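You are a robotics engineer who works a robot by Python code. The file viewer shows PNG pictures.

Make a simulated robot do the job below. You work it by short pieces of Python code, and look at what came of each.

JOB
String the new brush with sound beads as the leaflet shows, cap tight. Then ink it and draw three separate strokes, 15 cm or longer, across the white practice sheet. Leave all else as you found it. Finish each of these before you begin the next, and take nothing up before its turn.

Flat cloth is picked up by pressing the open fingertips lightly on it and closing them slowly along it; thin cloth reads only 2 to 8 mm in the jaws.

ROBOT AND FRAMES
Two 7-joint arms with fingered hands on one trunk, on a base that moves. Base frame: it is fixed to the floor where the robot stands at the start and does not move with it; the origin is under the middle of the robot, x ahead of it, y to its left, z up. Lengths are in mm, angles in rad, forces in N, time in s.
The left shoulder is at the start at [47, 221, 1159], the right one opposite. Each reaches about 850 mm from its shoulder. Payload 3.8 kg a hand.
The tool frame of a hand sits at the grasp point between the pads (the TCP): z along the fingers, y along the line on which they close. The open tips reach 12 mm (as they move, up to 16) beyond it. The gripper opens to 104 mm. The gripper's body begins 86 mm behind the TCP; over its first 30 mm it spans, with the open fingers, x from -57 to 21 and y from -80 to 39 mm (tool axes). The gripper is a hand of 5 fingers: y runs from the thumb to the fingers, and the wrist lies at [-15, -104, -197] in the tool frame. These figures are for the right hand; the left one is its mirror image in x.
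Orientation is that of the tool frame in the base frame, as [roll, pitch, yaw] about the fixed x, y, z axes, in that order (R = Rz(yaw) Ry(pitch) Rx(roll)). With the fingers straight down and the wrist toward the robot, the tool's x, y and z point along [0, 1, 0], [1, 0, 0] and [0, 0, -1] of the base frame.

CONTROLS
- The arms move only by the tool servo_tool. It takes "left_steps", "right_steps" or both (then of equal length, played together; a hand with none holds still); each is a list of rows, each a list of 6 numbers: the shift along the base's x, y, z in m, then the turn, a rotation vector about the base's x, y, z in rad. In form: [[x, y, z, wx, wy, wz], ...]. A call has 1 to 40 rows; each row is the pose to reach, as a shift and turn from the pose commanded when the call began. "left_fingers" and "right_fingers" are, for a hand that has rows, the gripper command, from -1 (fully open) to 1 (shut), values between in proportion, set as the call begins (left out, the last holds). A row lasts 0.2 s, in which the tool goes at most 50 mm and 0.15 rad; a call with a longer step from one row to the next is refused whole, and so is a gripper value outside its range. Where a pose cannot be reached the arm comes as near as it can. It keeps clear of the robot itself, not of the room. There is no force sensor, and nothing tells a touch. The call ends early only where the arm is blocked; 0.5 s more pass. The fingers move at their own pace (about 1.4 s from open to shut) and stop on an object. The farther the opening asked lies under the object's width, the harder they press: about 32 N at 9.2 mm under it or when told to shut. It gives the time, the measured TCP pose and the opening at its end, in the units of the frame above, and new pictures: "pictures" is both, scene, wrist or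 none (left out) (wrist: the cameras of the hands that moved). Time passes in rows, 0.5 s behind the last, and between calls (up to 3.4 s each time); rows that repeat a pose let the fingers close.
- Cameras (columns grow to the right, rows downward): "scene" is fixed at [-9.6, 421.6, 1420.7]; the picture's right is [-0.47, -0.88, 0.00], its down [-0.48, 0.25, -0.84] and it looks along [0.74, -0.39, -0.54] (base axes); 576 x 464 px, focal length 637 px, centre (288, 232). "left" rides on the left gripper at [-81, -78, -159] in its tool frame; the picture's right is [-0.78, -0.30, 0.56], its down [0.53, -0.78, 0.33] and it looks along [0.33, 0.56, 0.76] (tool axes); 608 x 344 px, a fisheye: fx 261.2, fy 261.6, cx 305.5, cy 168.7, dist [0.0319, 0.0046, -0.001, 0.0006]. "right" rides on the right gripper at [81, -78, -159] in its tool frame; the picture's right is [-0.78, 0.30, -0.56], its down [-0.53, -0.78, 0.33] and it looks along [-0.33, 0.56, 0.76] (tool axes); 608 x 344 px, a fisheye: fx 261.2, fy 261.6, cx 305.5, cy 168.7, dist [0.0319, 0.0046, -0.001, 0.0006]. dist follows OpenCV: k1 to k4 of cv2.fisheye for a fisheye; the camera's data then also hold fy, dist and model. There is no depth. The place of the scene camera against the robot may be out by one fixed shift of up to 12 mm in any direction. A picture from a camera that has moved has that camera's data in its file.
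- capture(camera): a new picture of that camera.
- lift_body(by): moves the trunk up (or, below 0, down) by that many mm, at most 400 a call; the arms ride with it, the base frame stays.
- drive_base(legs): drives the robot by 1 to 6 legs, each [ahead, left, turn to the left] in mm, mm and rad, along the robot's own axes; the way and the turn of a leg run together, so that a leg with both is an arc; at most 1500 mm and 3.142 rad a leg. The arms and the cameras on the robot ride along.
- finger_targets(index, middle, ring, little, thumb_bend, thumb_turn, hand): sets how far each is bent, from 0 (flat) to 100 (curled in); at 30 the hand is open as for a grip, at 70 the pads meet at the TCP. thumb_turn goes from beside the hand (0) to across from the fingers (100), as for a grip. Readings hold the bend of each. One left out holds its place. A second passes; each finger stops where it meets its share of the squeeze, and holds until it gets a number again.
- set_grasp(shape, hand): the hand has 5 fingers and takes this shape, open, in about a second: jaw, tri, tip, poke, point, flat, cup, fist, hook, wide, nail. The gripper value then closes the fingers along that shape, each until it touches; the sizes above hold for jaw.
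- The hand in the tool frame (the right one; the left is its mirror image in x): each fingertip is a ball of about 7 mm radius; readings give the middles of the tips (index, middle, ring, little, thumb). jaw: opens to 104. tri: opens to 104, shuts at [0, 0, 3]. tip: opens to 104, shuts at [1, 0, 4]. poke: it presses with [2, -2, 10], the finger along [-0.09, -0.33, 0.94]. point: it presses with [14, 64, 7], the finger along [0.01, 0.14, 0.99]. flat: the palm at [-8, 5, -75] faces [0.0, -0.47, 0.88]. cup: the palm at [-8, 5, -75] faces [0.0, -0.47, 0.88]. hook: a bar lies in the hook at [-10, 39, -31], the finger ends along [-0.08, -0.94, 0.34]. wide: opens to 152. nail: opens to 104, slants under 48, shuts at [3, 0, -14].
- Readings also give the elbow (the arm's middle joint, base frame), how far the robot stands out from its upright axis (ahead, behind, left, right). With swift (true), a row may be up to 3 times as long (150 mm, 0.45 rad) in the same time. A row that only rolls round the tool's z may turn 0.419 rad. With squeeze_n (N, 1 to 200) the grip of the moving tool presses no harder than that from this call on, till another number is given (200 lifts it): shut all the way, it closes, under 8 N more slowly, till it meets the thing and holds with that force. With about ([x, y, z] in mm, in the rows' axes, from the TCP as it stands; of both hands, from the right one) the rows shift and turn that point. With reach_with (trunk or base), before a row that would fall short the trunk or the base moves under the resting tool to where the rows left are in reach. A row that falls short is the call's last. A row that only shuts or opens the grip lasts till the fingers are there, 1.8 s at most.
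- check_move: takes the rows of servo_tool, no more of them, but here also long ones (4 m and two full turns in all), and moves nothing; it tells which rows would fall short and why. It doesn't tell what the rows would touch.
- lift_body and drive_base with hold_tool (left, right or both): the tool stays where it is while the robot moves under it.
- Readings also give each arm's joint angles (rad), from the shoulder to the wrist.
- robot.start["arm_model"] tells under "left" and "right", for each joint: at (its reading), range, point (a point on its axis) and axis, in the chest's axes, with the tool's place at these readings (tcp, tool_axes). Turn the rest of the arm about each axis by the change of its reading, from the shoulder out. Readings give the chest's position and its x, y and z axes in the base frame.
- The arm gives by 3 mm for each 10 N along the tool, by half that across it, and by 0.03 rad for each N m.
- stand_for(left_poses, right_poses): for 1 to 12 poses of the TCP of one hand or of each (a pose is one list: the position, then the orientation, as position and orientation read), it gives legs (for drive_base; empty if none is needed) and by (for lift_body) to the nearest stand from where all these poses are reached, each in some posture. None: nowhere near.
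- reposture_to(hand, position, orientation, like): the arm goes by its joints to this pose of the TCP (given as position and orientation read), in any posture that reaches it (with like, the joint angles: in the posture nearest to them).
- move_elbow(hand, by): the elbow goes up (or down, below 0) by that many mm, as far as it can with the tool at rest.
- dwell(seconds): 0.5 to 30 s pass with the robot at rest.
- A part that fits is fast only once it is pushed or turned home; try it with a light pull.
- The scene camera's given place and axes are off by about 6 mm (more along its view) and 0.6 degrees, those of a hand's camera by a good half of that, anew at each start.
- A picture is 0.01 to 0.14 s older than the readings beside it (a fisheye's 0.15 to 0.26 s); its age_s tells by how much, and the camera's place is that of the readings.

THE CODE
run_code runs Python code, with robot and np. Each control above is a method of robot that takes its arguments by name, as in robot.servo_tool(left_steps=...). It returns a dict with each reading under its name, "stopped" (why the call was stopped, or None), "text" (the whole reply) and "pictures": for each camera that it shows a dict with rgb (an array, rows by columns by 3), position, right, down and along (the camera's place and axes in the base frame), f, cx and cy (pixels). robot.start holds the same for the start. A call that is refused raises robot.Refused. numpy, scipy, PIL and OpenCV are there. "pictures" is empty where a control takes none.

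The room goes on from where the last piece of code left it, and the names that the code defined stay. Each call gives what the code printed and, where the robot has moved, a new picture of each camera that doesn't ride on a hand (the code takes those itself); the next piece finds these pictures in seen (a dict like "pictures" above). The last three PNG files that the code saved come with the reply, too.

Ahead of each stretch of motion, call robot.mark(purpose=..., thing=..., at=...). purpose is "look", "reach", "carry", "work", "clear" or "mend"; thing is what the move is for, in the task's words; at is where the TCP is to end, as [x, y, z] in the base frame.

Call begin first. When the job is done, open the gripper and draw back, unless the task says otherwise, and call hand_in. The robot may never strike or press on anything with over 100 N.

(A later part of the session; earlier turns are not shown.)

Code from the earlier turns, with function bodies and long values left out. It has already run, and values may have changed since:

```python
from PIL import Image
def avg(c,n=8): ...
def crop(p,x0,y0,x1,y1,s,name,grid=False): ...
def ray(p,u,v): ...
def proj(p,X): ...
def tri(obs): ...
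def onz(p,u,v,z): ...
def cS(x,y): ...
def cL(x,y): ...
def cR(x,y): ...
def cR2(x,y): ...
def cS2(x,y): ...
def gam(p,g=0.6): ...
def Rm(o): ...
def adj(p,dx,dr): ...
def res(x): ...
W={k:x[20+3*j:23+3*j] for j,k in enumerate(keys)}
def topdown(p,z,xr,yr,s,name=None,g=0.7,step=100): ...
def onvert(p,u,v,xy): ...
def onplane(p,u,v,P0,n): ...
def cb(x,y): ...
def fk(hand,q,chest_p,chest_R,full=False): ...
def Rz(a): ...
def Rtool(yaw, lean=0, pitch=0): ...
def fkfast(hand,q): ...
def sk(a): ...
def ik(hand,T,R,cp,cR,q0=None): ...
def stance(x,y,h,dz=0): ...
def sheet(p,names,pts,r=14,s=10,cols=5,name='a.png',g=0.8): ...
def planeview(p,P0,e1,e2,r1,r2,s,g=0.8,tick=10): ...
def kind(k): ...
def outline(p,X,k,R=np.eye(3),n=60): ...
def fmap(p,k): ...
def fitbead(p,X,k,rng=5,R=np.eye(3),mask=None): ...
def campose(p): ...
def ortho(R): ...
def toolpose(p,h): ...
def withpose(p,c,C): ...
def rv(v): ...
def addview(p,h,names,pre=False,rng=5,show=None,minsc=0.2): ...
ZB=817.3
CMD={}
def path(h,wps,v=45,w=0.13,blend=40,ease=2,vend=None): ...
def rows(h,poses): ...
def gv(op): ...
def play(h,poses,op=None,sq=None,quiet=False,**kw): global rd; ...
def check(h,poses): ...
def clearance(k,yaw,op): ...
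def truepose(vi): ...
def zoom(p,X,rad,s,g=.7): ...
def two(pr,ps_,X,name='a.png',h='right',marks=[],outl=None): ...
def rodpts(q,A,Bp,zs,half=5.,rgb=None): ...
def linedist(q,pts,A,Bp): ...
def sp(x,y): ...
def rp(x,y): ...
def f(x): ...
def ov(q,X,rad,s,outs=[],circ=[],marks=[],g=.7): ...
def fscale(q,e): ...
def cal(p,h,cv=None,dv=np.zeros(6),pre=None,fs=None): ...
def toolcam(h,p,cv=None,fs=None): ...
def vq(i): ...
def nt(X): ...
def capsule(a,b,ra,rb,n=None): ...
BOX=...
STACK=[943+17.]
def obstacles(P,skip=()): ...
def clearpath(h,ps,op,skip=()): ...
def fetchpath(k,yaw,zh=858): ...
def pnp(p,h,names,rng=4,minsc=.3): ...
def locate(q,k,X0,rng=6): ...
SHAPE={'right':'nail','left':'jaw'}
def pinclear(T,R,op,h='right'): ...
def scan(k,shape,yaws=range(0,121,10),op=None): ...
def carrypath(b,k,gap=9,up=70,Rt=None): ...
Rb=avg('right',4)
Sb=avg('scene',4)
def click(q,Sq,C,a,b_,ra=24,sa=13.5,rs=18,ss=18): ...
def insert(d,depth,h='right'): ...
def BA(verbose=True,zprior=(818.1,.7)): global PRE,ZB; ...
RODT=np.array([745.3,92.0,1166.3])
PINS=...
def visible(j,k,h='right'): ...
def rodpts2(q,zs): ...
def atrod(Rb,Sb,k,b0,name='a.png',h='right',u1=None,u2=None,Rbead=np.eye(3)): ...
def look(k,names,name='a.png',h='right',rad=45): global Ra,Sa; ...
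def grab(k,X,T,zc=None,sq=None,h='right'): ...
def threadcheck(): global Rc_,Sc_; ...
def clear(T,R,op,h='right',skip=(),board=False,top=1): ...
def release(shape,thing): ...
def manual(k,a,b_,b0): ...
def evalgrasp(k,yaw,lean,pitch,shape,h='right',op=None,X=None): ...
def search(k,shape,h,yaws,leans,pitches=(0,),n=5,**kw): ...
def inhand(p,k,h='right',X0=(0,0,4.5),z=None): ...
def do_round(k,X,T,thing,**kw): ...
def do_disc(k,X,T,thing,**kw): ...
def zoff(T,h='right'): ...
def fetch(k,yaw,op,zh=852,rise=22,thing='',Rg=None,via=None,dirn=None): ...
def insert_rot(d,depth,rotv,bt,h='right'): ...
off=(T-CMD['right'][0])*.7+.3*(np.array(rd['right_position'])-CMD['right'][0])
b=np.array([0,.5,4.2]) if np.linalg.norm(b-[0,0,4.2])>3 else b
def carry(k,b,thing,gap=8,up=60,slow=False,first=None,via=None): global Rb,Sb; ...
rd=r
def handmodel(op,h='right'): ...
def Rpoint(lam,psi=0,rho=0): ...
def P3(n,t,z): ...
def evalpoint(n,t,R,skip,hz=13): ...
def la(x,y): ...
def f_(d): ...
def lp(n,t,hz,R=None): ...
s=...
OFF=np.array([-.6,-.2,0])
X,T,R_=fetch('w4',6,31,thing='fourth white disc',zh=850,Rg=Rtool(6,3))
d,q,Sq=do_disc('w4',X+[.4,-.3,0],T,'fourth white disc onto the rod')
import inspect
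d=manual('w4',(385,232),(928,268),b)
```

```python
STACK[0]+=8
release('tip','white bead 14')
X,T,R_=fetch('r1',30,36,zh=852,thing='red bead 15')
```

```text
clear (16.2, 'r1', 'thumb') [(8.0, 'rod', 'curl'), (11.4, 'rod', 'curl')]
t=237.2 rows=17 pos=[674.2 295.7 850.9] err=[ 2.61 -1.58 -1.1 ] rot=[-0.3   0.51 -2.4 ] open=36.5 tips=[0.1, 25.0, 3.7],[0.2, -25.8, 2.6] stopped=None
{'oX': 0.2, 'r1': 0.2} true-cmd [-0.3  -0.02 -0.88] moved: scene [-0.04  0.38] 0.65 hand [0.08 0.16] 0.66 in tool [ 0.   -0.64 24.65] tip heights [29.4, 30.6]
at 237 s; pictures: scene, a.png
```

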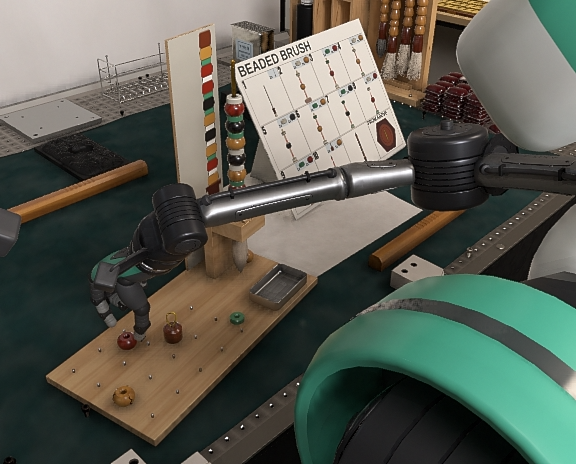

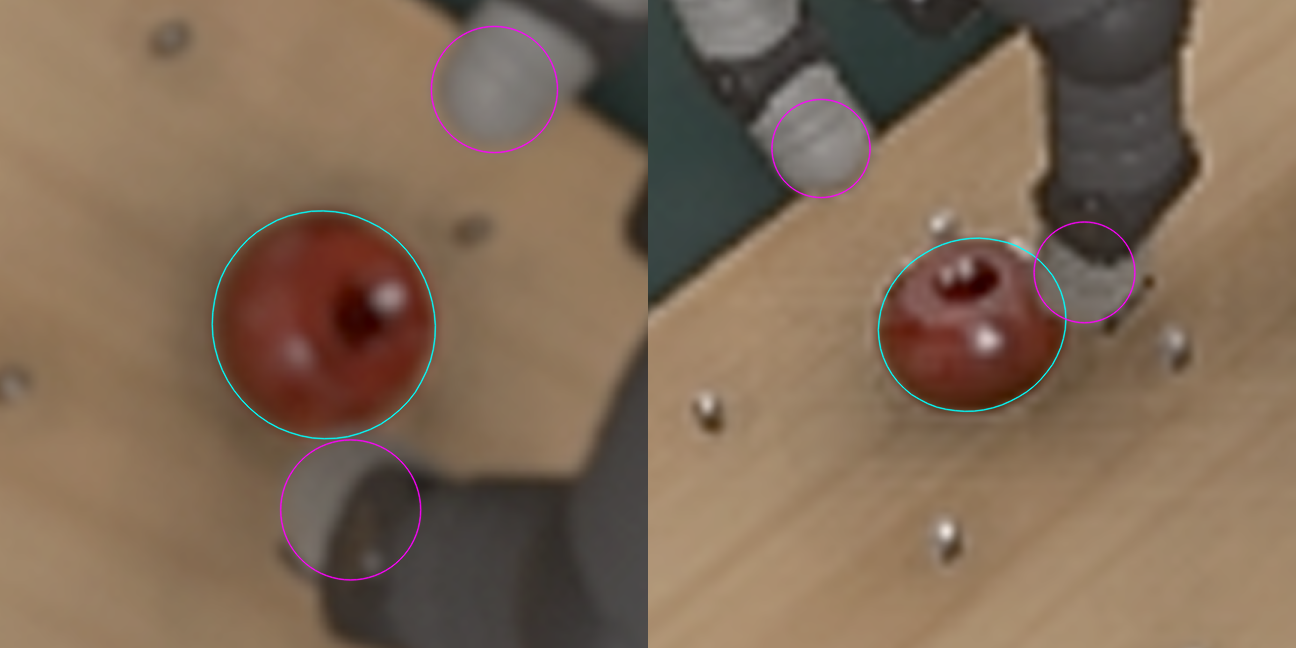

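```python
RT=Rtool(50); OFFR=np.array([-.3,-.3,-1.])
d,q,Sq=do_round('r1',X,T,'red bead 15')
```

```text
t=239.8 rows=1 pos=[674.2 297.5 829.4] err=[ 2.83  0.25 -0.34] rot=[-0.3   0.51 -2.4 ] open=24.9 tips=[1.5, 18.6, 3.9],[-0.2, -18.3, 2.6] stopped=None
[0.02 2.47 4.  ] 0.6296309117462955
clear (22.2, 'rod', 'index')
t=243.8 rows=18 pos=[ 744.3   90.  1189.1] err=[ 0.27 -0.4   1.3 ] rot=[ 0.45 -0.38 -0.46] open=25.0 tips=[1.5, 18.6, 3.9],[-0.2, -18.3, 2.6] stopped=None
true-cmd [-0.74 -0.36  1.32] rod lean [-0.16 -0.13] bead-rod [-0.09 -0.14 18.68] in tool [-0.26  2.41  4.15] err [-0.03  0.06] [-0.07 -0.03] scores 0.67 0.74 3 2 7
at 244 s; pictures: scene, a.png
```

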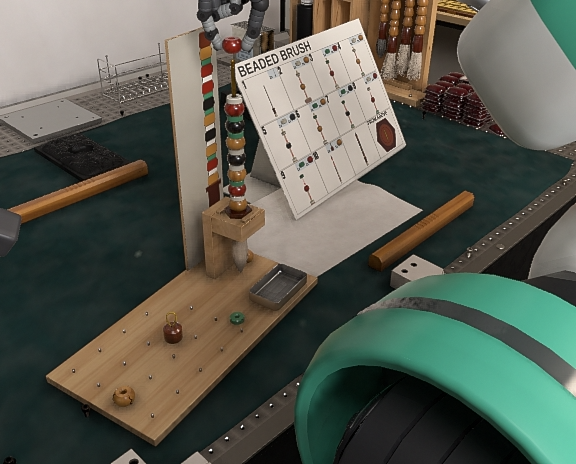

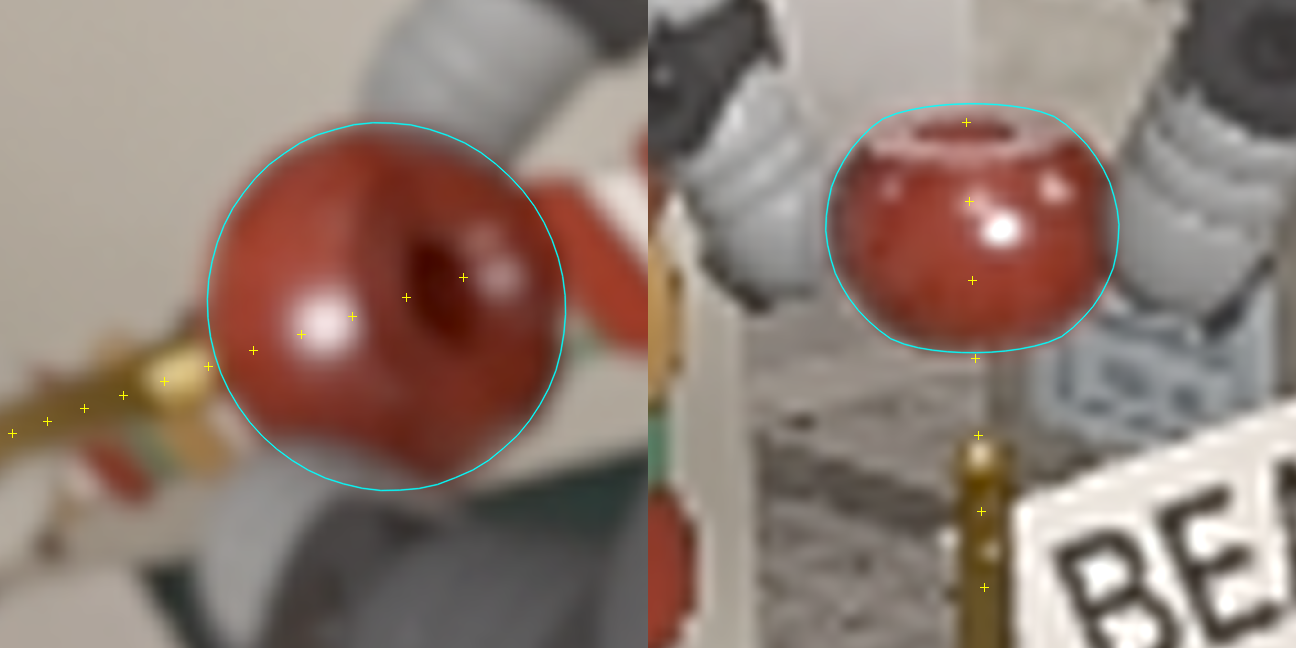

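```python
insert(-d[:2]*.8,d[2]+14); threadcheck()
```

```text
t=245.4 rows=6 pos=[ 745.1   89.3 1155.8] err=[ 1.   -1.21  0.68] rot=[ 0.45 -0.38 -0.46] open=23.7 tips=[0.3, 18.0, 3.0],[1.0, -18.8, 3.7] stopped=None
at 245 s; pictures: scene, a.png
```

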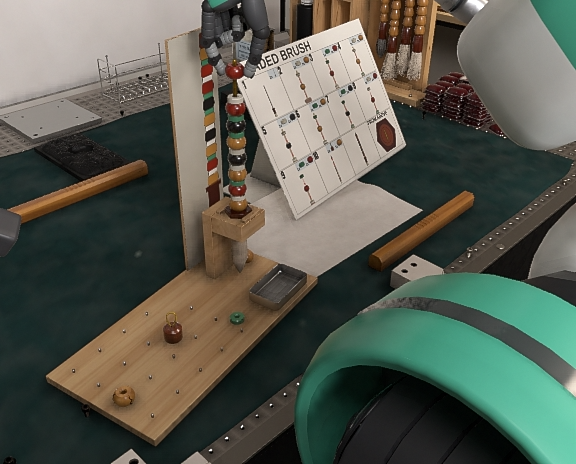

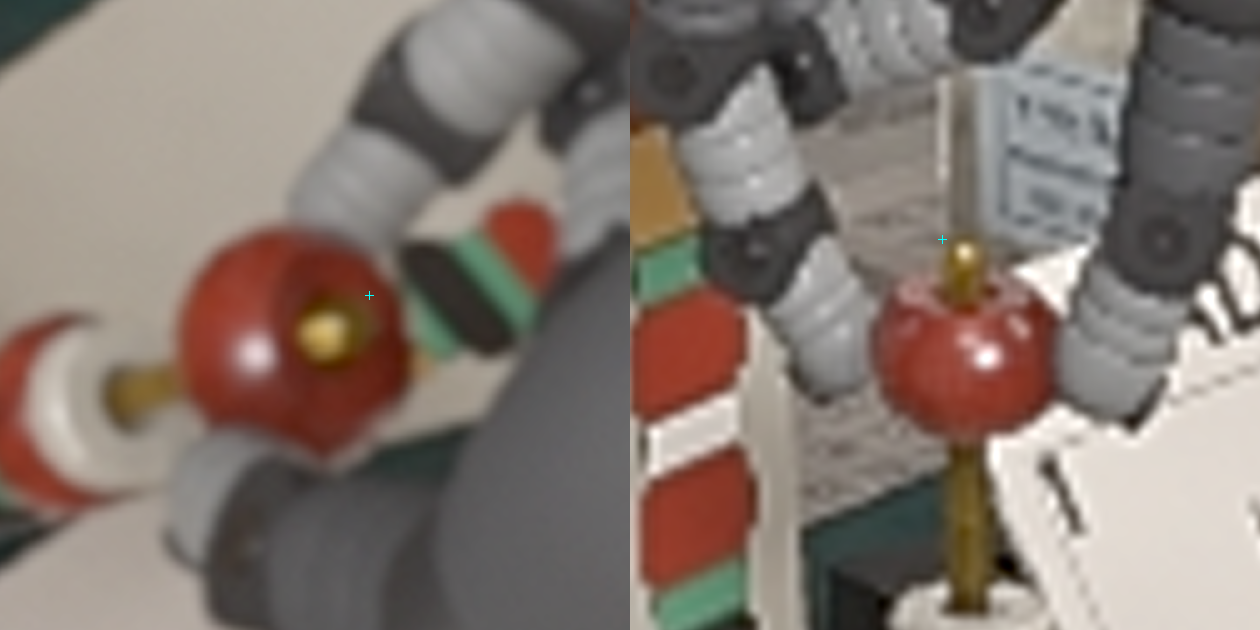

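```python
scan('g4','nail',range(-20,91,10))
search('g4','nail','right',range(-10,71,10),(0,2,4,6),n=10)
print(W['g4'],nt(W['g4']))
print(BOX)
```

```text
g4 -20:9tin/-2 -10:8tin/-4 0:9tin/-2 10:9block/2 20:4block/5 30:4block/7 40:6block/3 50:8block/-1 60:9block/-3 70:7tin/-2 80:2tin/2 90:-2tin/6
g4 nail right
    (30, 6, 0) ((8.7, 'block', 'palm'), 18, 7.9)
    (30, 4, 0) ((6.8, 'block', 'palm'), 18, 7.9)
    (40, 2, 0) ((7.5, 'block', 'palm'), 18, 3.6)
    (40, 4, 0) ((10.0, 'block', 'palm'), 18, 3.6)
    (40, 6, 0) ((12.6, 'block', 'palm'), 18, 3.5)
    (20, 6, 0) ((6.3, 'block', 'palm'), 18, 5.8)
    (10, 0, 0) ((8.5, 'block', 'palm'), 17, 2.2)
    (10, 4, 0) ((7.7, 'block', 'palm'), 18, 2.3)
    (10, 2, 0) ((7.9, 'block', 'palm'), 18, 2.2)
    (10, 6, 0) ((8.0, 'block', 'palm'), 18, 2.3)
[649.05 141.81 821.97] [-62.7  88.4 822. ]
{'block': ([-34, -30, 912], [46, 31.5, 939]), 'post': ([28, -30, 815], [46.2, 31, 937]), 'strip': ([76.5, -62, 815], [82, 37.5, 1190]), 'tin': ([-98, -48, 815], [-42, 42, 836])}
at 245 s; pictures: none, as the robot has not moved
```

```python
STACK[0]+=17
release('nail','red bead 15')
Rg=Rtool(33,4); Hv=np.r_[W['g4'][:2]-OFF[:2],850-3.4]-Rg@np.array([2.2,-.8,-14.6])
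e=np.array([-.766,.643,0])
X,T,R_=fetch('g4',33,31,zh=850,thing='green bead 16',Rg=Rg,via=[(Hv+[0,0,70]+30*e,Rg)])
```

```text
clear (5.7, 'block', 'palm') [(14.0, 'rod', 'curl'), (17.1, 'rod', 'index')]
t=250.1 rows=17 pos=[651.6 137.6 834. ] err=[-0.47 -2.15  1.81] rot=[ 1.8   4.24 -4.93] open=31.5 tips=[2.2, 22.9, -13.8],[2.0, -22.0, -15.3] stopped=None
{'cap': 0.3, 'oX': 0.3, 'g4': 0.1} true-cmd [-2.72  0.64  1.43] moved: scene [-0.07  0.14] 0.65 hand [-0.02  0.04] 0.58 in tool [ 2.1   0.55 11.54] tip heights [29.2, 30.9]
at 250 s; pictures: scene, a.png
```

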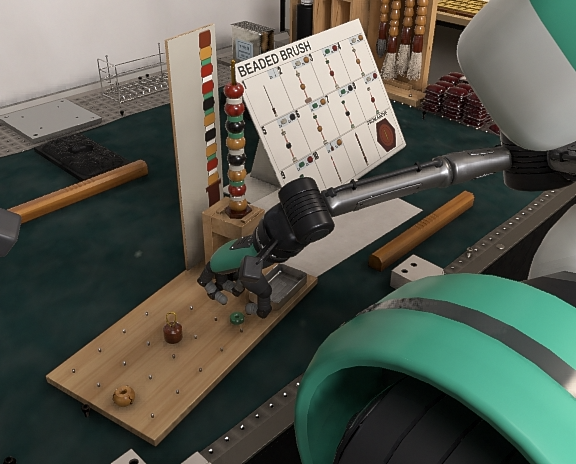

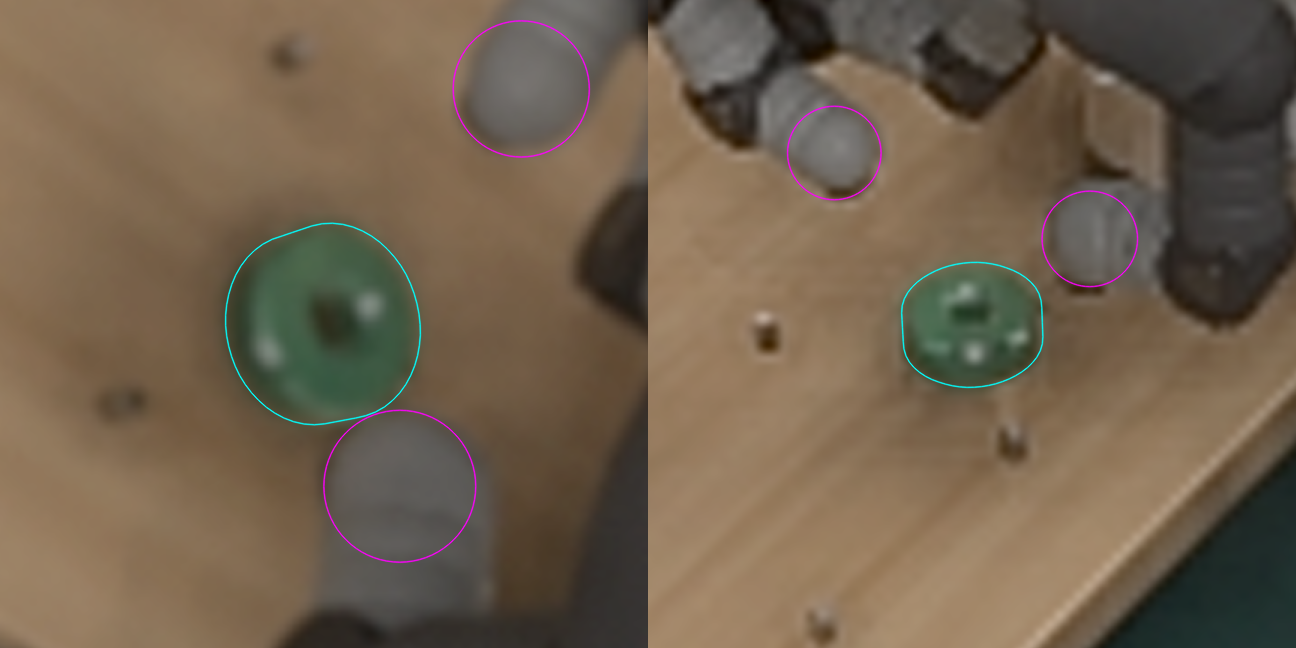

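```python
RT=Rtool(50,4); OFFR=np.array([-.5,.3,0.])
d,q,Sq=do_disc('g4',X,T,'green bead 16',via=lambda H,zt:[(CMD['right'][0]+[-20,22,50],CMD['right'][1]),(np.r_[H[:2]+[-90,78],zt],RT)])
```

```text
t=252.8 rows=1 pos=[654.9 137.2 810.1] err=[ 0.73 -1.75  1.03] rot=[ 4.56  3.65 -4.79] open=17.6 tips=[3.1, 14.7, -14.2],[2.9, -16.8, -15.6] stopped=None
[ 2.66  1.63 -9.12] 0.4764202551026264
clear (4.0, 'block', 'palm')
t=256.7 rows=19 pos=[ 749.2   87.3 1172.2] err=[ 1.93 -1.03  0.81] rot=[ 0.33 -0.52 -1.42] open=14.4 tips=[3.4, 13.7, -12.8],[2.8, -15.7, -14.0] stopped=None
true-cmd [-0.28 -1.29 -0.53] rod lean [-0.07 -0.17] bead-rod [-2.97 -0.99 12.54] in tool [ 5.52 -0.1  -8.37] err [0.01 0.1 ] [-0.14 -0.04] scores 0.54 0.54 2 0 4
at 257 s; pictures: scene, a.png
```

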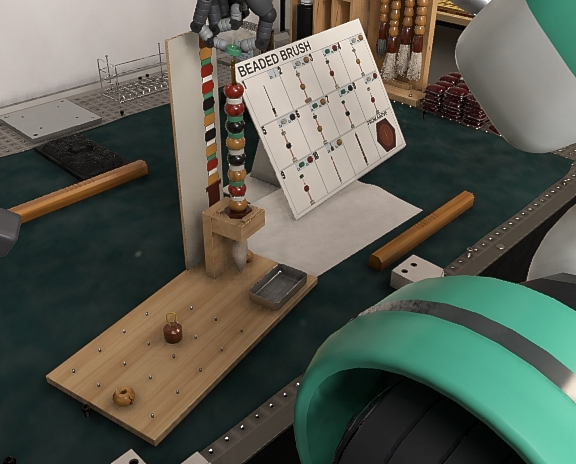

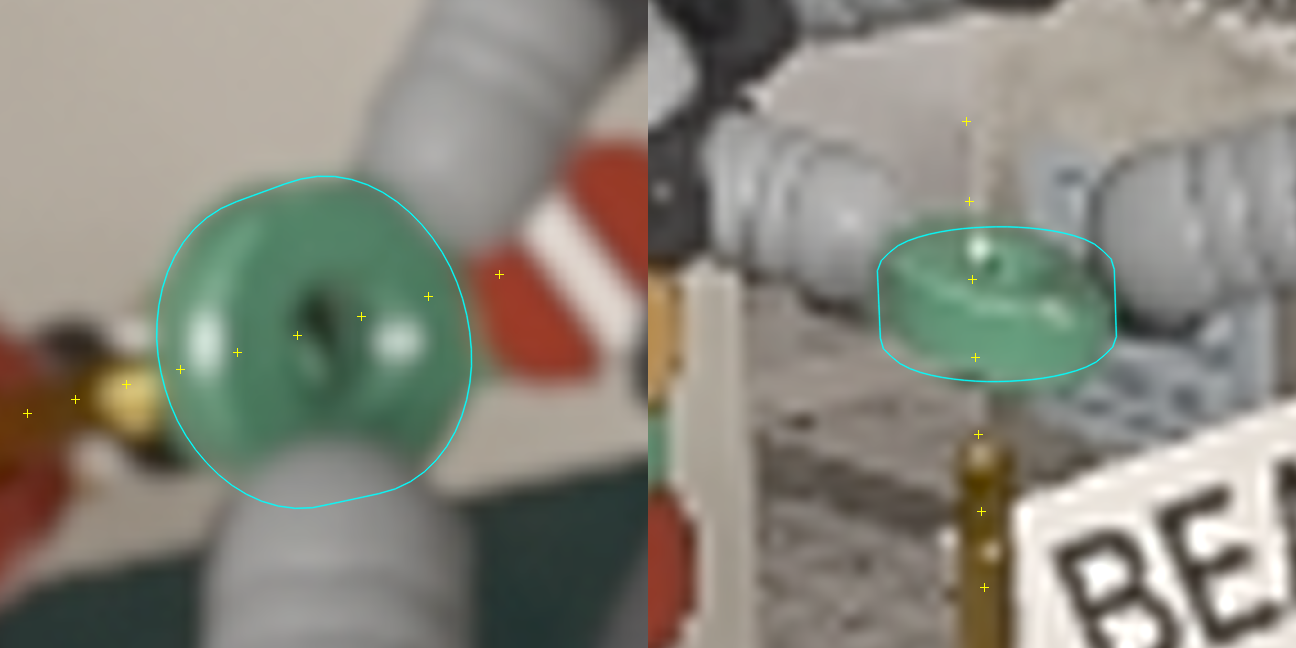

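```python
Xg=RODT+d; best=[]
a1=np.array([-.77,.64,0]); a2=np.array([.64,.77,0])
for t1 in range(-24,1,4):
    for t2 in range(-12,13,4):
        Rb_=rv(np.radians(t1)*a1+np.radians(t2)*a2)
        u1,s1=fitbead(q,Xg,'g4',1,R=Rb_); u2,s2=fitbead(Sq,Xg,'g4',1,R=Rb_)
        best.append((round(s1+s2,3),t1,t2,round(s1,2),round(s2,2)))
best.sort(reverse=True); print(best[:8])
t1,t2=best[0][1:3]; tilt=np.radians(t1)*a1+np.radians(t2)*a2
d,q,Sq=atrod(Rb,Sb,'g4',np.array([5.5,0,-8.4]),Rbead=rv(tilt))
```

```text
[(np.float64(1.081), -12, 12, np.float64(0.54), np.float64(0.54)), (np.float64(1.081), -12, 8, np.float64(0.54), np.float64(0.54)), (np.float64(1.081), -12, 4, np.float64(0.54), np.float64(0.54)), (np.float64(1.081), -12, 0, np.float64(0.54), np.float64(0.54)), (np.float64(1.081), -12, -4, np.float64(0.54), np.float64(0.54)), (np.float64(1.081), -12, -8, np.float64(0.54), np.float64(0.54)), (np.float64(1.081), -12, -12, np.float64(0.54), np.float64(0.54)), (np.float64(1.081), -16, 12, np.float64(0.54), np.float64(0.54))]
true-cmd [-0.27 -1.24 -0.58] rod lean [-0.07 -0.17] bead-rod [-3.09 -0.94 12.59] in tool [ 5.61 -0.18 -8.47] err [-0.04  0.1 ] [-0.13 -0.04] scores 0.54 0.54 2 0 4
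at 257 s; pictures: a.png
```

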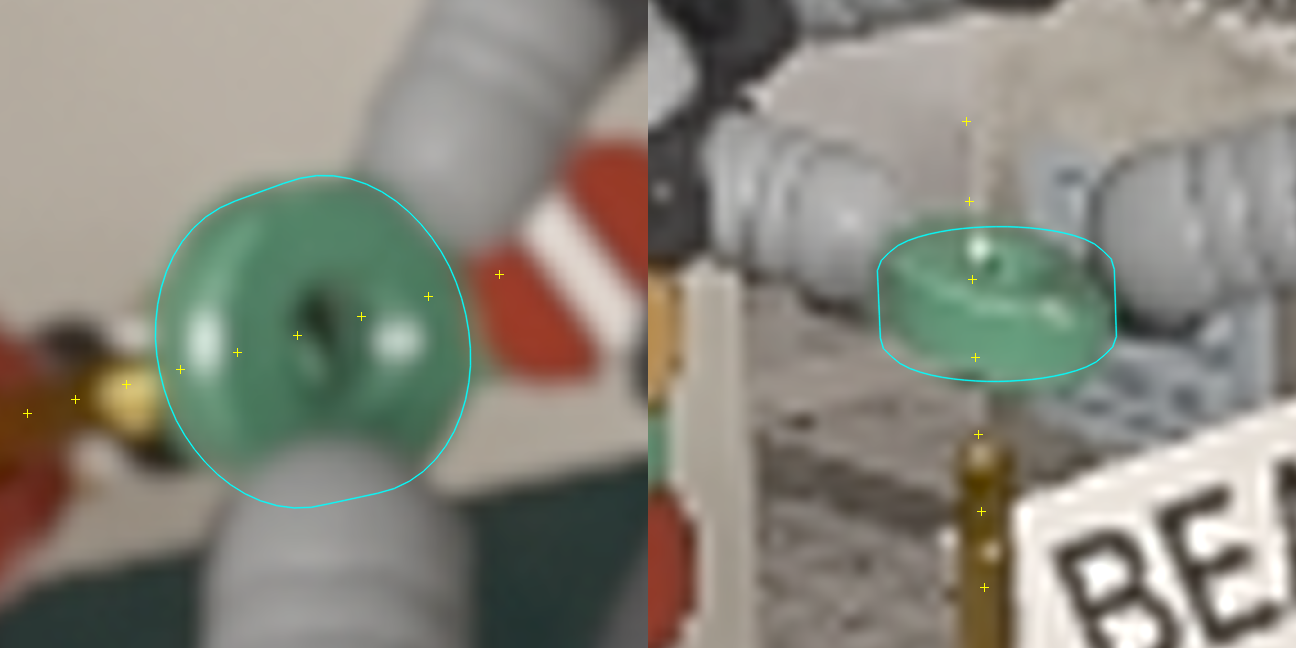

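```python
rotv=np.radians(9)*a1; bt=np.array([5.5,-.2,-8.4])
H0,R=CMD['right']; Rn=rv(rotv)@R; C=H0+R@bt
print(clear(C+[2.5,.8,-23]-Rn@bt,Rn,16,top=4))
robot.mark(purpose='carry',thing='green bead 16',at=[*map(float,C+[2.5,.8,-23]-Rn@bt)])
insert_rot(-d[:2]*.85,d[2]+11,rotv,bt); threadcheck()
```

```text
[(4.4, 'rod', 'thumb'), (21.2, 'stack', 'index'), (27.6, 'strip', 'curl'), (168.5, 'rod', 'forearm')]
t=258.2 rows=5 pos=[ 751.5   87.4 1148.6] err=[ 2.4  -0.77  0.73] rot=[ 4.2  -1.28 -2.19] open=14.3 tips=[3.4, 13.7, -12.8],[2.8, -15.7, -14.0] stopped=None
at 258 s; pictures: scene, a.png
```

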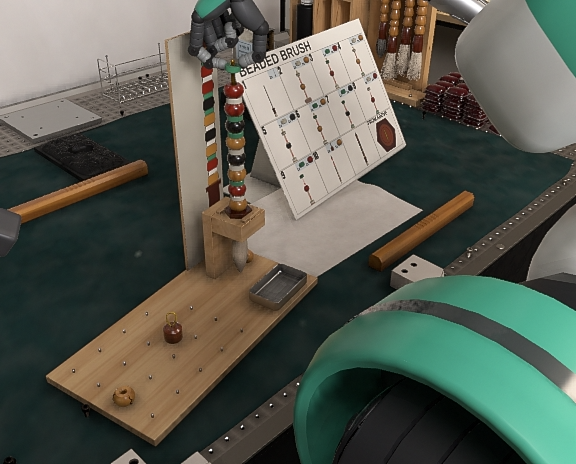

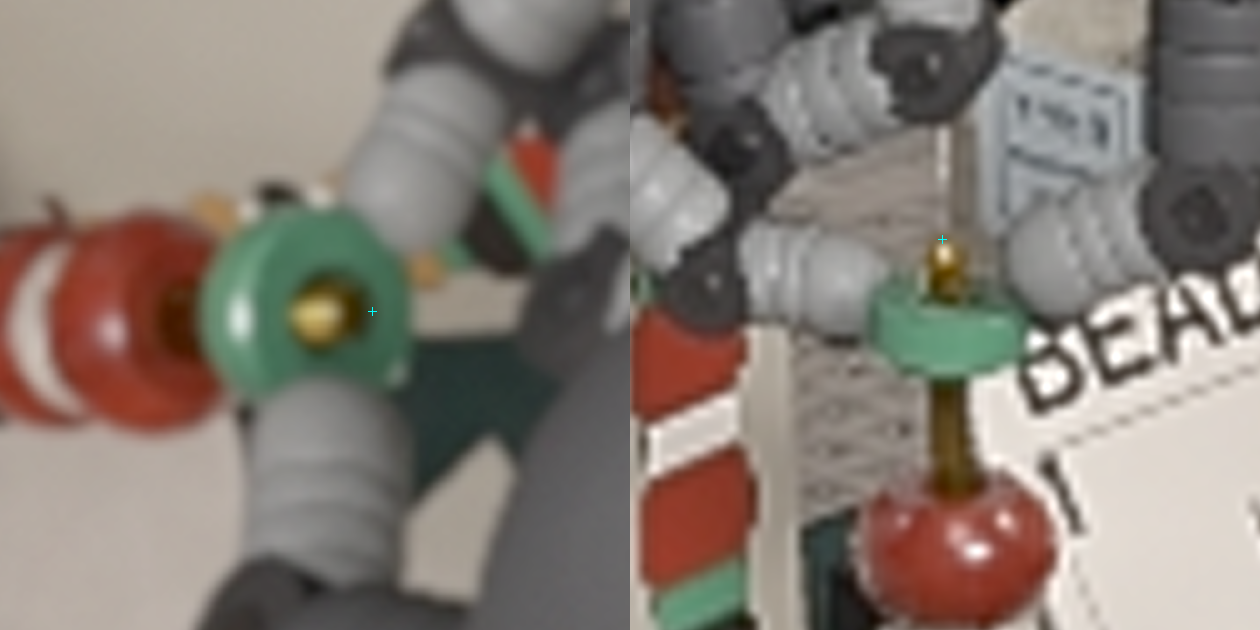

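```python
STACK[0]+=8
print(W['o4'],nt(W['o4']))
search('o4','tip','right',range(-30,41,10),(-10,-15,-20,-25,-30,-35),(0,8,-8),n=12)
print(rd['text'])
```

```text
[777.13  66.33 826.47] [ 16.5 -37.4 826.5]
o4 tip right
    (-10, -35, -8) ((10.7, 'post', 'index'), 16, 123.4)
    (0, -35, 8) ((10.5, 'post', 'index'), 19, 123.5)
    (-10, -35, 0) ((10.1, 'hair', 'thumb'), 19, 121.5)
    (0, -30, 0) ((9.2, 'post', 'index'), 24, 125.3)
    (0, -35, 0) ((9.2, 'post', 'index'), 19, 125.3)
    (-10, -30, -8) ((8.7, 'stack', 'cam'), 21, 123.2)
    (0, -30, 8) ((8.6, 'block', 'thumb'), 24, 123.7)
    (-10, -35, 8) ((8.5, 'block', 'thumb'), 19, 119.9)
    (0, -30, -8) ((7.9, 'post', 'index'), 21, 127.1)
    (0, -35, -8) ((7.7, 'post', 'index'), 16, 127.3)
    (10, -25, 8) ((7.0, 'post', 'index'), 27, 127.9)
    (10, -30, 8) ((7.2, 'post', 'index'), 24, 127.7)
clock: 258.2
left_position: [439.8, 520.8, 1039.5]
left_orientation: [3.139, -0.003, 1.781]
left_opening: 104.9
left_shape: fingers
left_bend: [29.0, 100.0, 100.0, 100.0, 30.0, 95.0]
left_fingertips: [[-14.4, 59.5, 4.0], [8.5, -6.8, -58.2], [24.7, -10.2, -62.8], [37.1, -10.4, -67.1], [-4.4, -60.0, 1.0]]
left_joint angles: [0.147, 1.103, 0.524, 2.169, 1.206, -1.635, 0.276]
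left_elbow: [75.1, 521.8, 1038.0]
right_position: [751.5, 87.4, 1148.6]
right_orientation: [-2.988, 0.068, 2.452]
right_opening: 14.3
right_shape: nail
right_bend: [73.0, 99.0, 100.0, 100.0, 50.0, 100.0]
right_fingertips: [[3.4, 13.7, -12.8], [-9.1, -3.4, -55.8], [-25.2, -6.2, -63.1], [-36.9, -5.6, -69.0], [2.8, -15.7, -14.0]]
right_joint angles: [1.848, 0.464, -1.143, 1.201, 1.384, -1.592, 0.087]
right_elbow: [527.4, -203.5, 1204.4]
right joints allow a turn about the tool's z of: [1.92, -0.873]
trunk travel left (down, up): [-232.0, 225.0]
robot x, y, heading: [137.5, 32.1, 0.275]
stands out: [670.0, 372.0, 562.0, 406.0]
chest position: [144.1, 33.5, 1158.7]
chest axes: [[0.9544, 0.2665, -0.1348], [-0.2689, 0.9632, 0.0001], [0.1299, 0.0362, 0.9909]]
at 258 s; pictures: none, as the robot has not moved
```

```python
SHAPE['right']='tip'
BOX['easel']=None; del BOX['easel']
Rg=Rtool(-3,-32); zt_=Rg[:,2]
print(evalgrasp('o4',-3,-32,0,'tip'))
G=np.r_[W['o4'][:2],826.]-Rg@np.array([0,-.5,3.4])-np.r_[OFF[:2],0]
Hv=G-34*zt_; T0,R0_=CMD['right']; print(OFF,G,Hv)
ps=[(T0+[0,0,5],R0_)]
sv=CMD['right']; CMD['right']=list(ps[0])
ps+=path('right',[(T0+[0,-6,30],R0_),(np.array([738,-25,1172.]),Rtool(22,-14)),(G-150*zt_,Rg),(Hv-7*zt_,Rg)],blend=[14,60,50]); CMD['right']=sv
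ps+=[(Hv-1.5*zt_,Rg),(Hv,Rg),(Hv,Rg)]
c=clearpath('right',ps,44)
for p_,c_ in zip(ps,c): print(p_[0].round(),c_)
print(check('right',ps))
```

```text
(10.1, (10.1, 'post', 'index'), 22, 124.1)
[-0.6 -0.2  0. ] [778.13  64.7  828.88] [777.19  46.71 857.72]
[ 749.   88. 1153.] (8.0, 'stack', 'index')
[ 749.   85. 1167.] (8.8, 'stack', 'index')
[ 748.   71. 1177.] (11.9, 'rod', 'index')
[ 746.   49. 1176.] (12.8, 'rod', 'index')
[ 744.   28. 1175.] (26.0, 'rod', 'index')
[ 741.    7. 1174.] (44.4, 'stack', 'index')
[ 740.  -11. 1166.] (62.5, 'stack', 'index')
[ 743.  -21. 1142.] (77.1, 'stack', 'index')
[ 750.  -22. 1102.] (86.6, 'stack', 'index')
[ 757.  -20. 1060.] (90.8, 'stack', 'index')
[ 764.  -18. 1018.] (89.7, 'strip', 'index')
[770. -13. 977.] (64.2, 'block', 'thumb')
[774.  -0. 936.] (42.7, 'block', 'thumb')
[776.  21. 900.] (25.9, 'block', 'thumb')
[777.  36. 876.] (21.0, 'block', 'thumb')
[777.  43. 864.] (19.7, 'block', 'thumb')
[777.  46. 859.] (18.3, 'block', 'thumb')
[777.  47. 858.] (17.9, 'block', 'thumb')
[777.  47. 858.] (17.9, 'block', 'thumb')
every row is in reach
right fingertips at the last pose, as now bent (base frame): [[793.0, 41.0, 871.0], [774.0, 9.0, 901.0], [770.0, -9.0, 898.0], [769.0, -22.0, 897.0], [763.0, 42.0, 871.0]]
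at 258 s; pictures: scene
```

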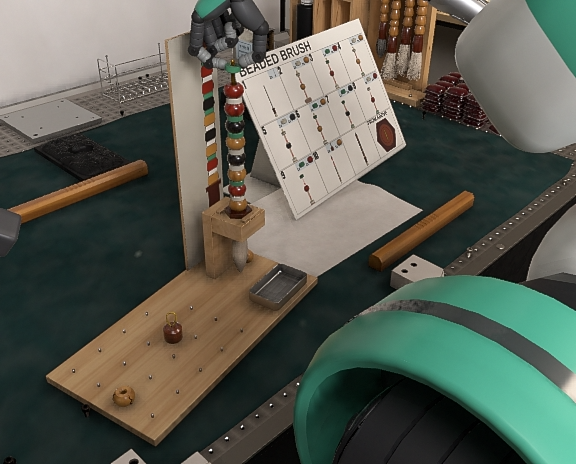

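```python
ps=[(T0+[0,0,6],R0_)]
sv=CMD['right']; CMD['right']=list(ps[0])
ps+=path('right',[(T0+[0,-6,36],R0_),(np.array([738,-25,1176.]),Rtool(22,-14)),(G-150*zt_,Rg),(Hv-7*zt_,Rg)],blend=[16,60,50]); CMD['right']=sv
ps+=[(Hv-1.5*zt_,Rg),(Hv,Rg),(Hv,Rg)]
print([min(clearpath('right',ps[:6],o)) for o in(104,80,60,40)])
release('tip','green bead 16')
robot.mark(purpose='reach',thing='amber bead 17',at=[*map(float,G)])
play('right',ps,op=35)
Ra=avg('right',3); Sa=avg('scene',3)
Image.fromarray(gam(Ra['rgb']) if False else np.clip(Ra['rgb'],0,255).astype(np.uint8)).resize((1216,688),Image.BICUBIC).save('b.png')
```

```text
[(-1.0, 'strip', 'index'), (9.3, 'strip', 'index'), (9.9, 'rod', 'curl'), (6.0, 'stack', 'index')]
t=263.1 rows=19 pos=[778.2  44.8 858.1] err=[ 1.01 -1.91  0.38] rot=[-3.24  4.93 -0.48] open=33.6 tips=[-0.4, 23.9, 3.4],[-0.1, -24.6, 3.6] stopped=None
at 263 s; pictures: scene, b.png
```

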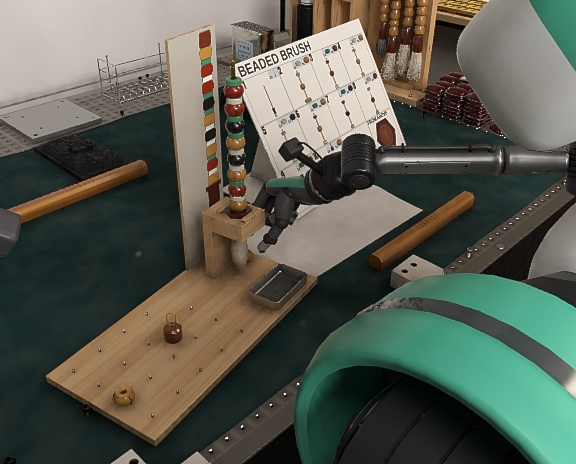

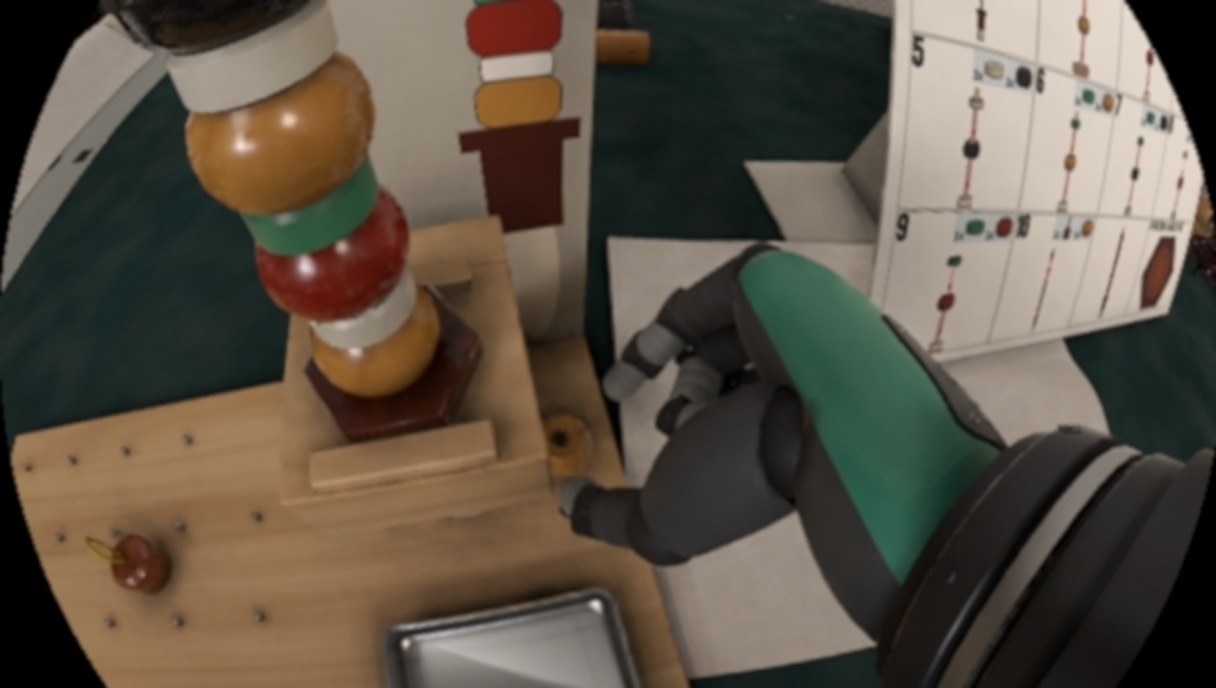

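```python
Sq=cal(Sa,'scene'); q=cal(Ra,'right'); T,R_=toolpose(Ra,'right')
tp=[(T+R_@np.array(rd['right_fingertips'][i]),7) for i in(0,4)]
print(T-CMD['right'][0]); print(locate(q,'o4',W['o4'],3), W['o4'])
print(np.array(PINS)[:3] if not isinstance(PINS,dict) else list(PINS.items())[:3])
im1=ov(q,W['o4'],40,8,[(W['o4'],'o4')],tp); im2=ov(Sq,W['o4'],32,10,[(W['o4'],'o4')],tp)
Image.fromarray(np.hstack([im1,im2])).save('a.png')
pl=list(PINS.values()) if isinstance(PINS,dict) else list(PINS)
pl=[np.r_[p[:2],ZB+5] for p in pl]
Image.fromarray(ov(q,P3(0,160,ZB),90,5,[(W['cap'],'cap')],[],pl)).save('b.png')
```

```text
[ 0.55 -0.89 -0.27]
(array([780.43,  66.03, 826.47]), np.float64(0.3246454140056228)) [777.13  66.33 826.47]
[[613.9  351.37 820.47]
 [636.45 311.47 820.47]
 [658.82 271.16 820.47]]
at 263 s; pictures: a.png, b.png
```

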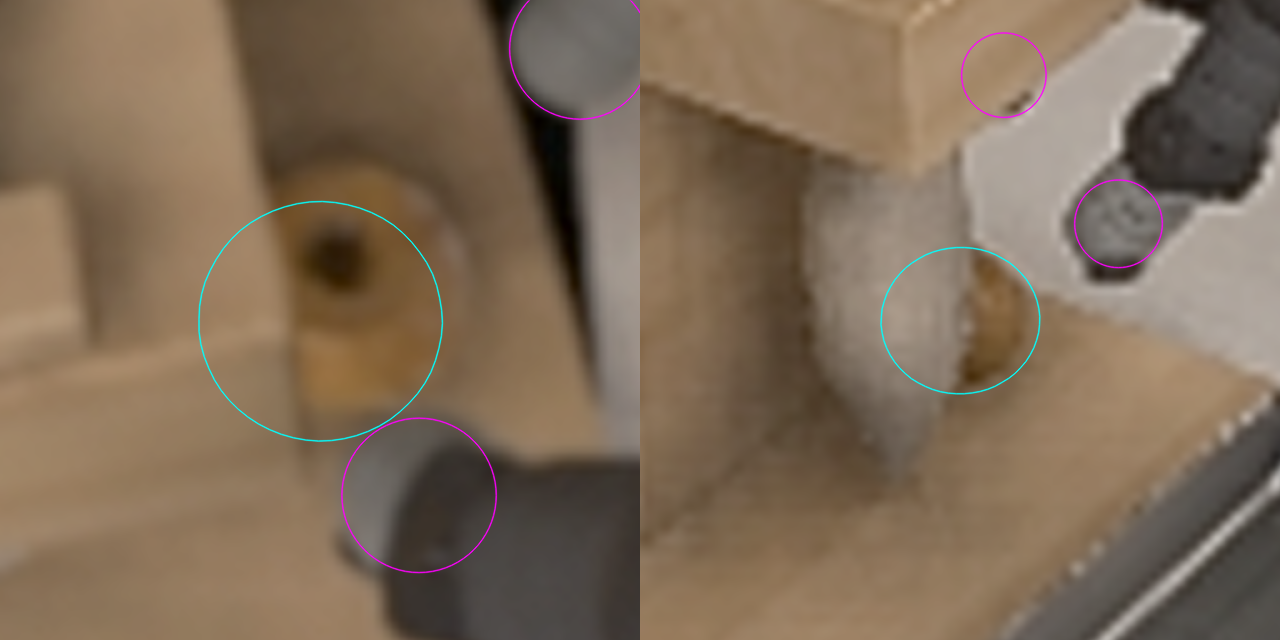

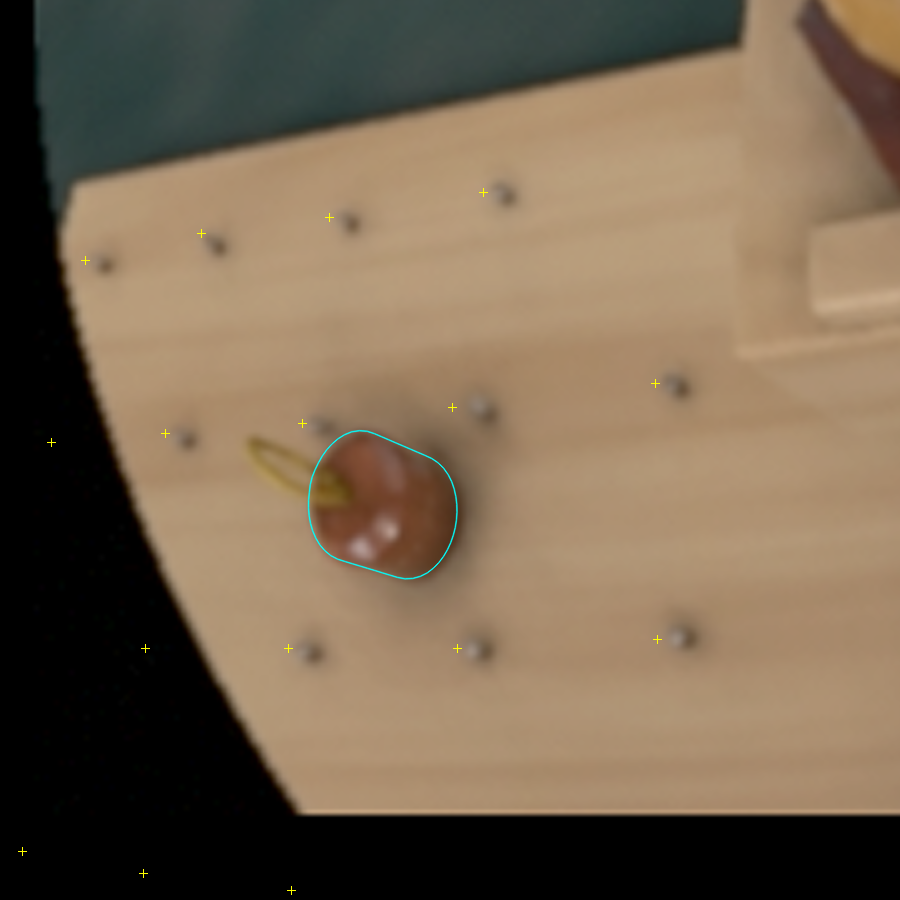

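```python
uv=proj(q,W['o4'])+np.array([24,-37])/8
X=onz(q,uv,826.47); print(X); W['o4']=np.array(X)
off=T-CMD['right'][0]
G=np.r_[X[:2],825.9]-Rg@np.array([0,-.5,3.4])-off*[1,1,.5]; H0=CMD['right'][0]; print(G,clear(G,Rg,35,skip=('o4',),top=3))
lat=(G-34*zt_)-H0
ps=[(H0+.7*lat+8*zt_,Rg),(G-12*zt_,Rg),(G-3.5*zt_,Rg),(G,Rg)]
play('right',ps,quiet=True); r=play('right',[(G,Rg)],op=0,sq=8)
Ra=avg('right',3); Sa=avg('scene',2); b,s=inhand(Ra,'o4',X0=(0,0,4.)); print(b,s)
q=cal(Ra,'right'); T,R_=toolpose(Ra,'right'); tp=[(T+R_@np.array(rd['right_fingertips'][i]),7) for i in(0,4)]
Image.fromarray(np.hstack([ov(q,X,40,8,[(T+R_@np.array([0,0,3.4]),'o4')],tp),ov(cal(Sa,'scene'),X,32,10,[(X,'o4')],tp)])).save('a.png')
```

```text
Traceback (most recent call last):
  File "code116", line 2, in <module>
    X=onz(q,uv,826.47); print(X); W['o4']=np.array(X)
TypeError: onz() missing 1 required positional argument: 'z'
at 263 s; pictures: none, as the robot has not moved
```

```python
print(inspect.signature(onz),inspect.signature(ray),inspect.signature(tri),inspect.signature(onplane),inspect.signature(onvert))
X=onz(q,uv[0],uv[1],826.47); print(X); assert np.linalg.norm(X-W['o4'])<7; W['o4']=np.array(X)
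off=T-CMD['right'][0]
G=np.r_[X[:2],825.9]-Rg@np.array([0,-.5,3.4])-off*[1,1,.5]; H0=CMD['right'][0]; print(G,clear(G,Rg,35,skip=('o4',),top=3))
lat=(G-34*zt_)-H0
ps=[(H0+.7*lat+8*zt_,Rg),(G-12*zt_,Rg),(G-3.5*zt_,Rg),(G,Rg)]
play('right',ps,quiet=True); r=play('right',[(G,Rg)],op=0,sq=8)
Ra=avg('right',3); Sa=avg('scene',2); b,s=inhand(Ra,'o4',X0=(0,0,4.)); print(b,s)
q=cal(Ra,'right'); T,R_=toolpose(Ra,'right'); tp=[(T+R_@np.array(rd['right_fingertips'][i]),7) for i in(0,4)]
Image.fromarray(np.hstack([ov(q,X,40,8,[(T+R_@np.array([0,0,3.4]),'o4')],tp),ov(cal(Sa,'scene'),X,32,10,[(X,'o4')],tp)])).save('a.png')
```

```text
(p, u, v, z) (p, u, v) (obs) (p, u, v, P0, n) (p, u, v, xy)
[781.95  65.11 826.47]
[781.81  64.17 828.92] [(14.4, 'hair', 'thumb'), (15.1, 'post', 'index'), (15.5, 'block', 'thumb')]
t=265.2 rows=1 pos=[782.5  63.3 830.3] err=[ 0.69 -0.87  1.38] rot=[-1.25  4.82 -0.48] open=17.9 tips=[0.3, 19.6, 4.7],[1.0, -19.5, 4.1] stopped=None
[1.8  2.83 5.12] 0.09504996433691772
at 265 s; pictures: scene, a.png
```

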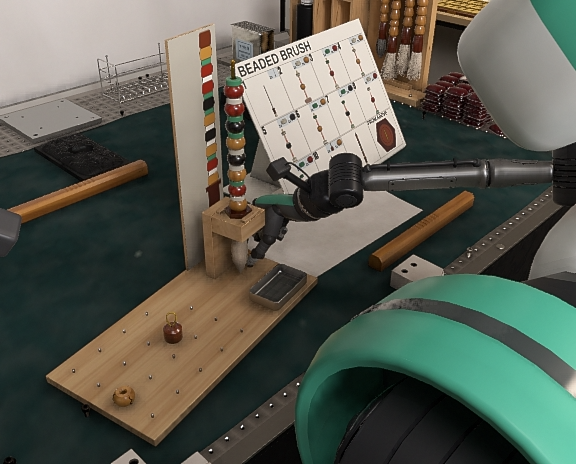

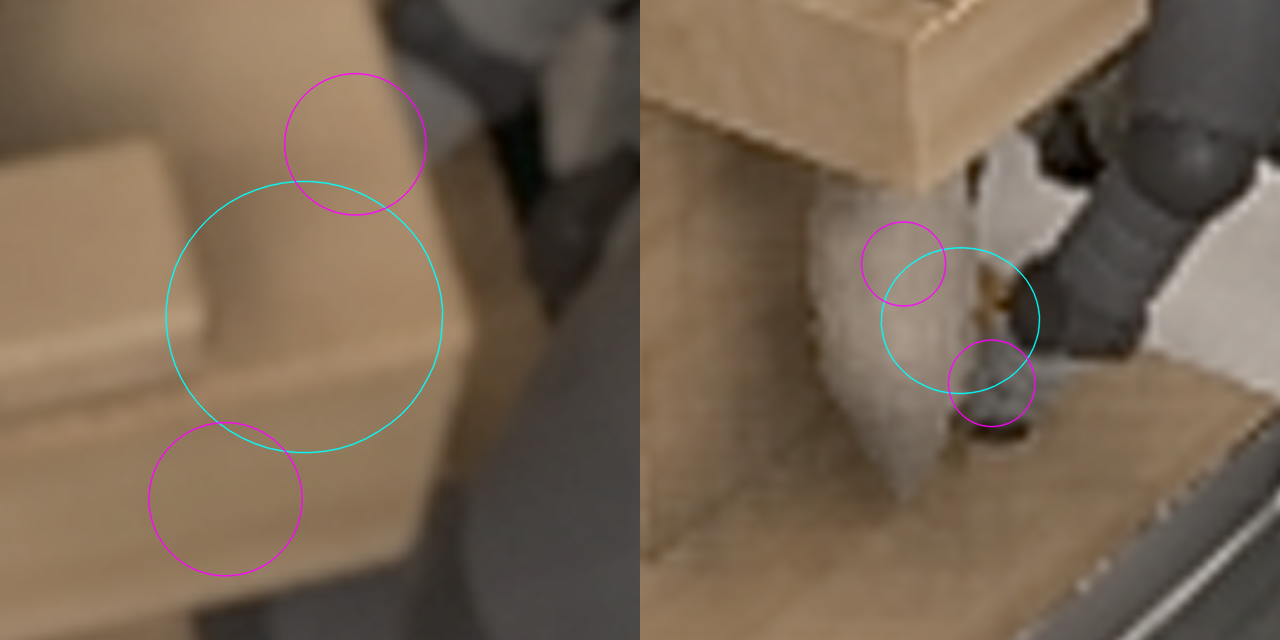

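```python
robot.mark(purpose='carry',thing='amber bead 17',at=[745.,92.,1155.])
up_=np.array([0,0,1.])
ps=[(G-3*zt_+2*up_,Rg),(G-14*zt_+3*up_,Rg),(G-32*zt_+3*up_,Rg),(G-44*zt_+3*up_,Rg),(G-46*zt_+3*up_,Rg)]
play('right',ps)
Ra=avg('right',3); Sa=avg('scene',2); b,s=inhand(Ra,'o4',X0=(0,0,4.)); print(b,s)
q=cal(Ra,'right'); T,R_=toolpose(Ra,'right'); tp=[(T+R_@np.array(rd['right_fingertips'][i]),7) for i in(0,4)]; X=T+R_@b
Image.fromarray(np.hstack([ov(q,X,40,8,[(X,'o4')],tp),ov(cal(Sa,'scene'),X,32,10,[(X,'o4')],tp)])).save('a.png')
```

```text
t=266.5 rows=5 pos=[781.3  39.7 869.8] err=[ 0.77 -0.13 -1.13] rot=[-3.24  4.93 -0.48] open=21.3 tips=[0.6, 18.7, 4.3],[1.1, -19.4, 3.2] stopped=None
[0.62 2.01 4.39] 0.5652572878220791
at 267 s; pictures: scene, a.png
```

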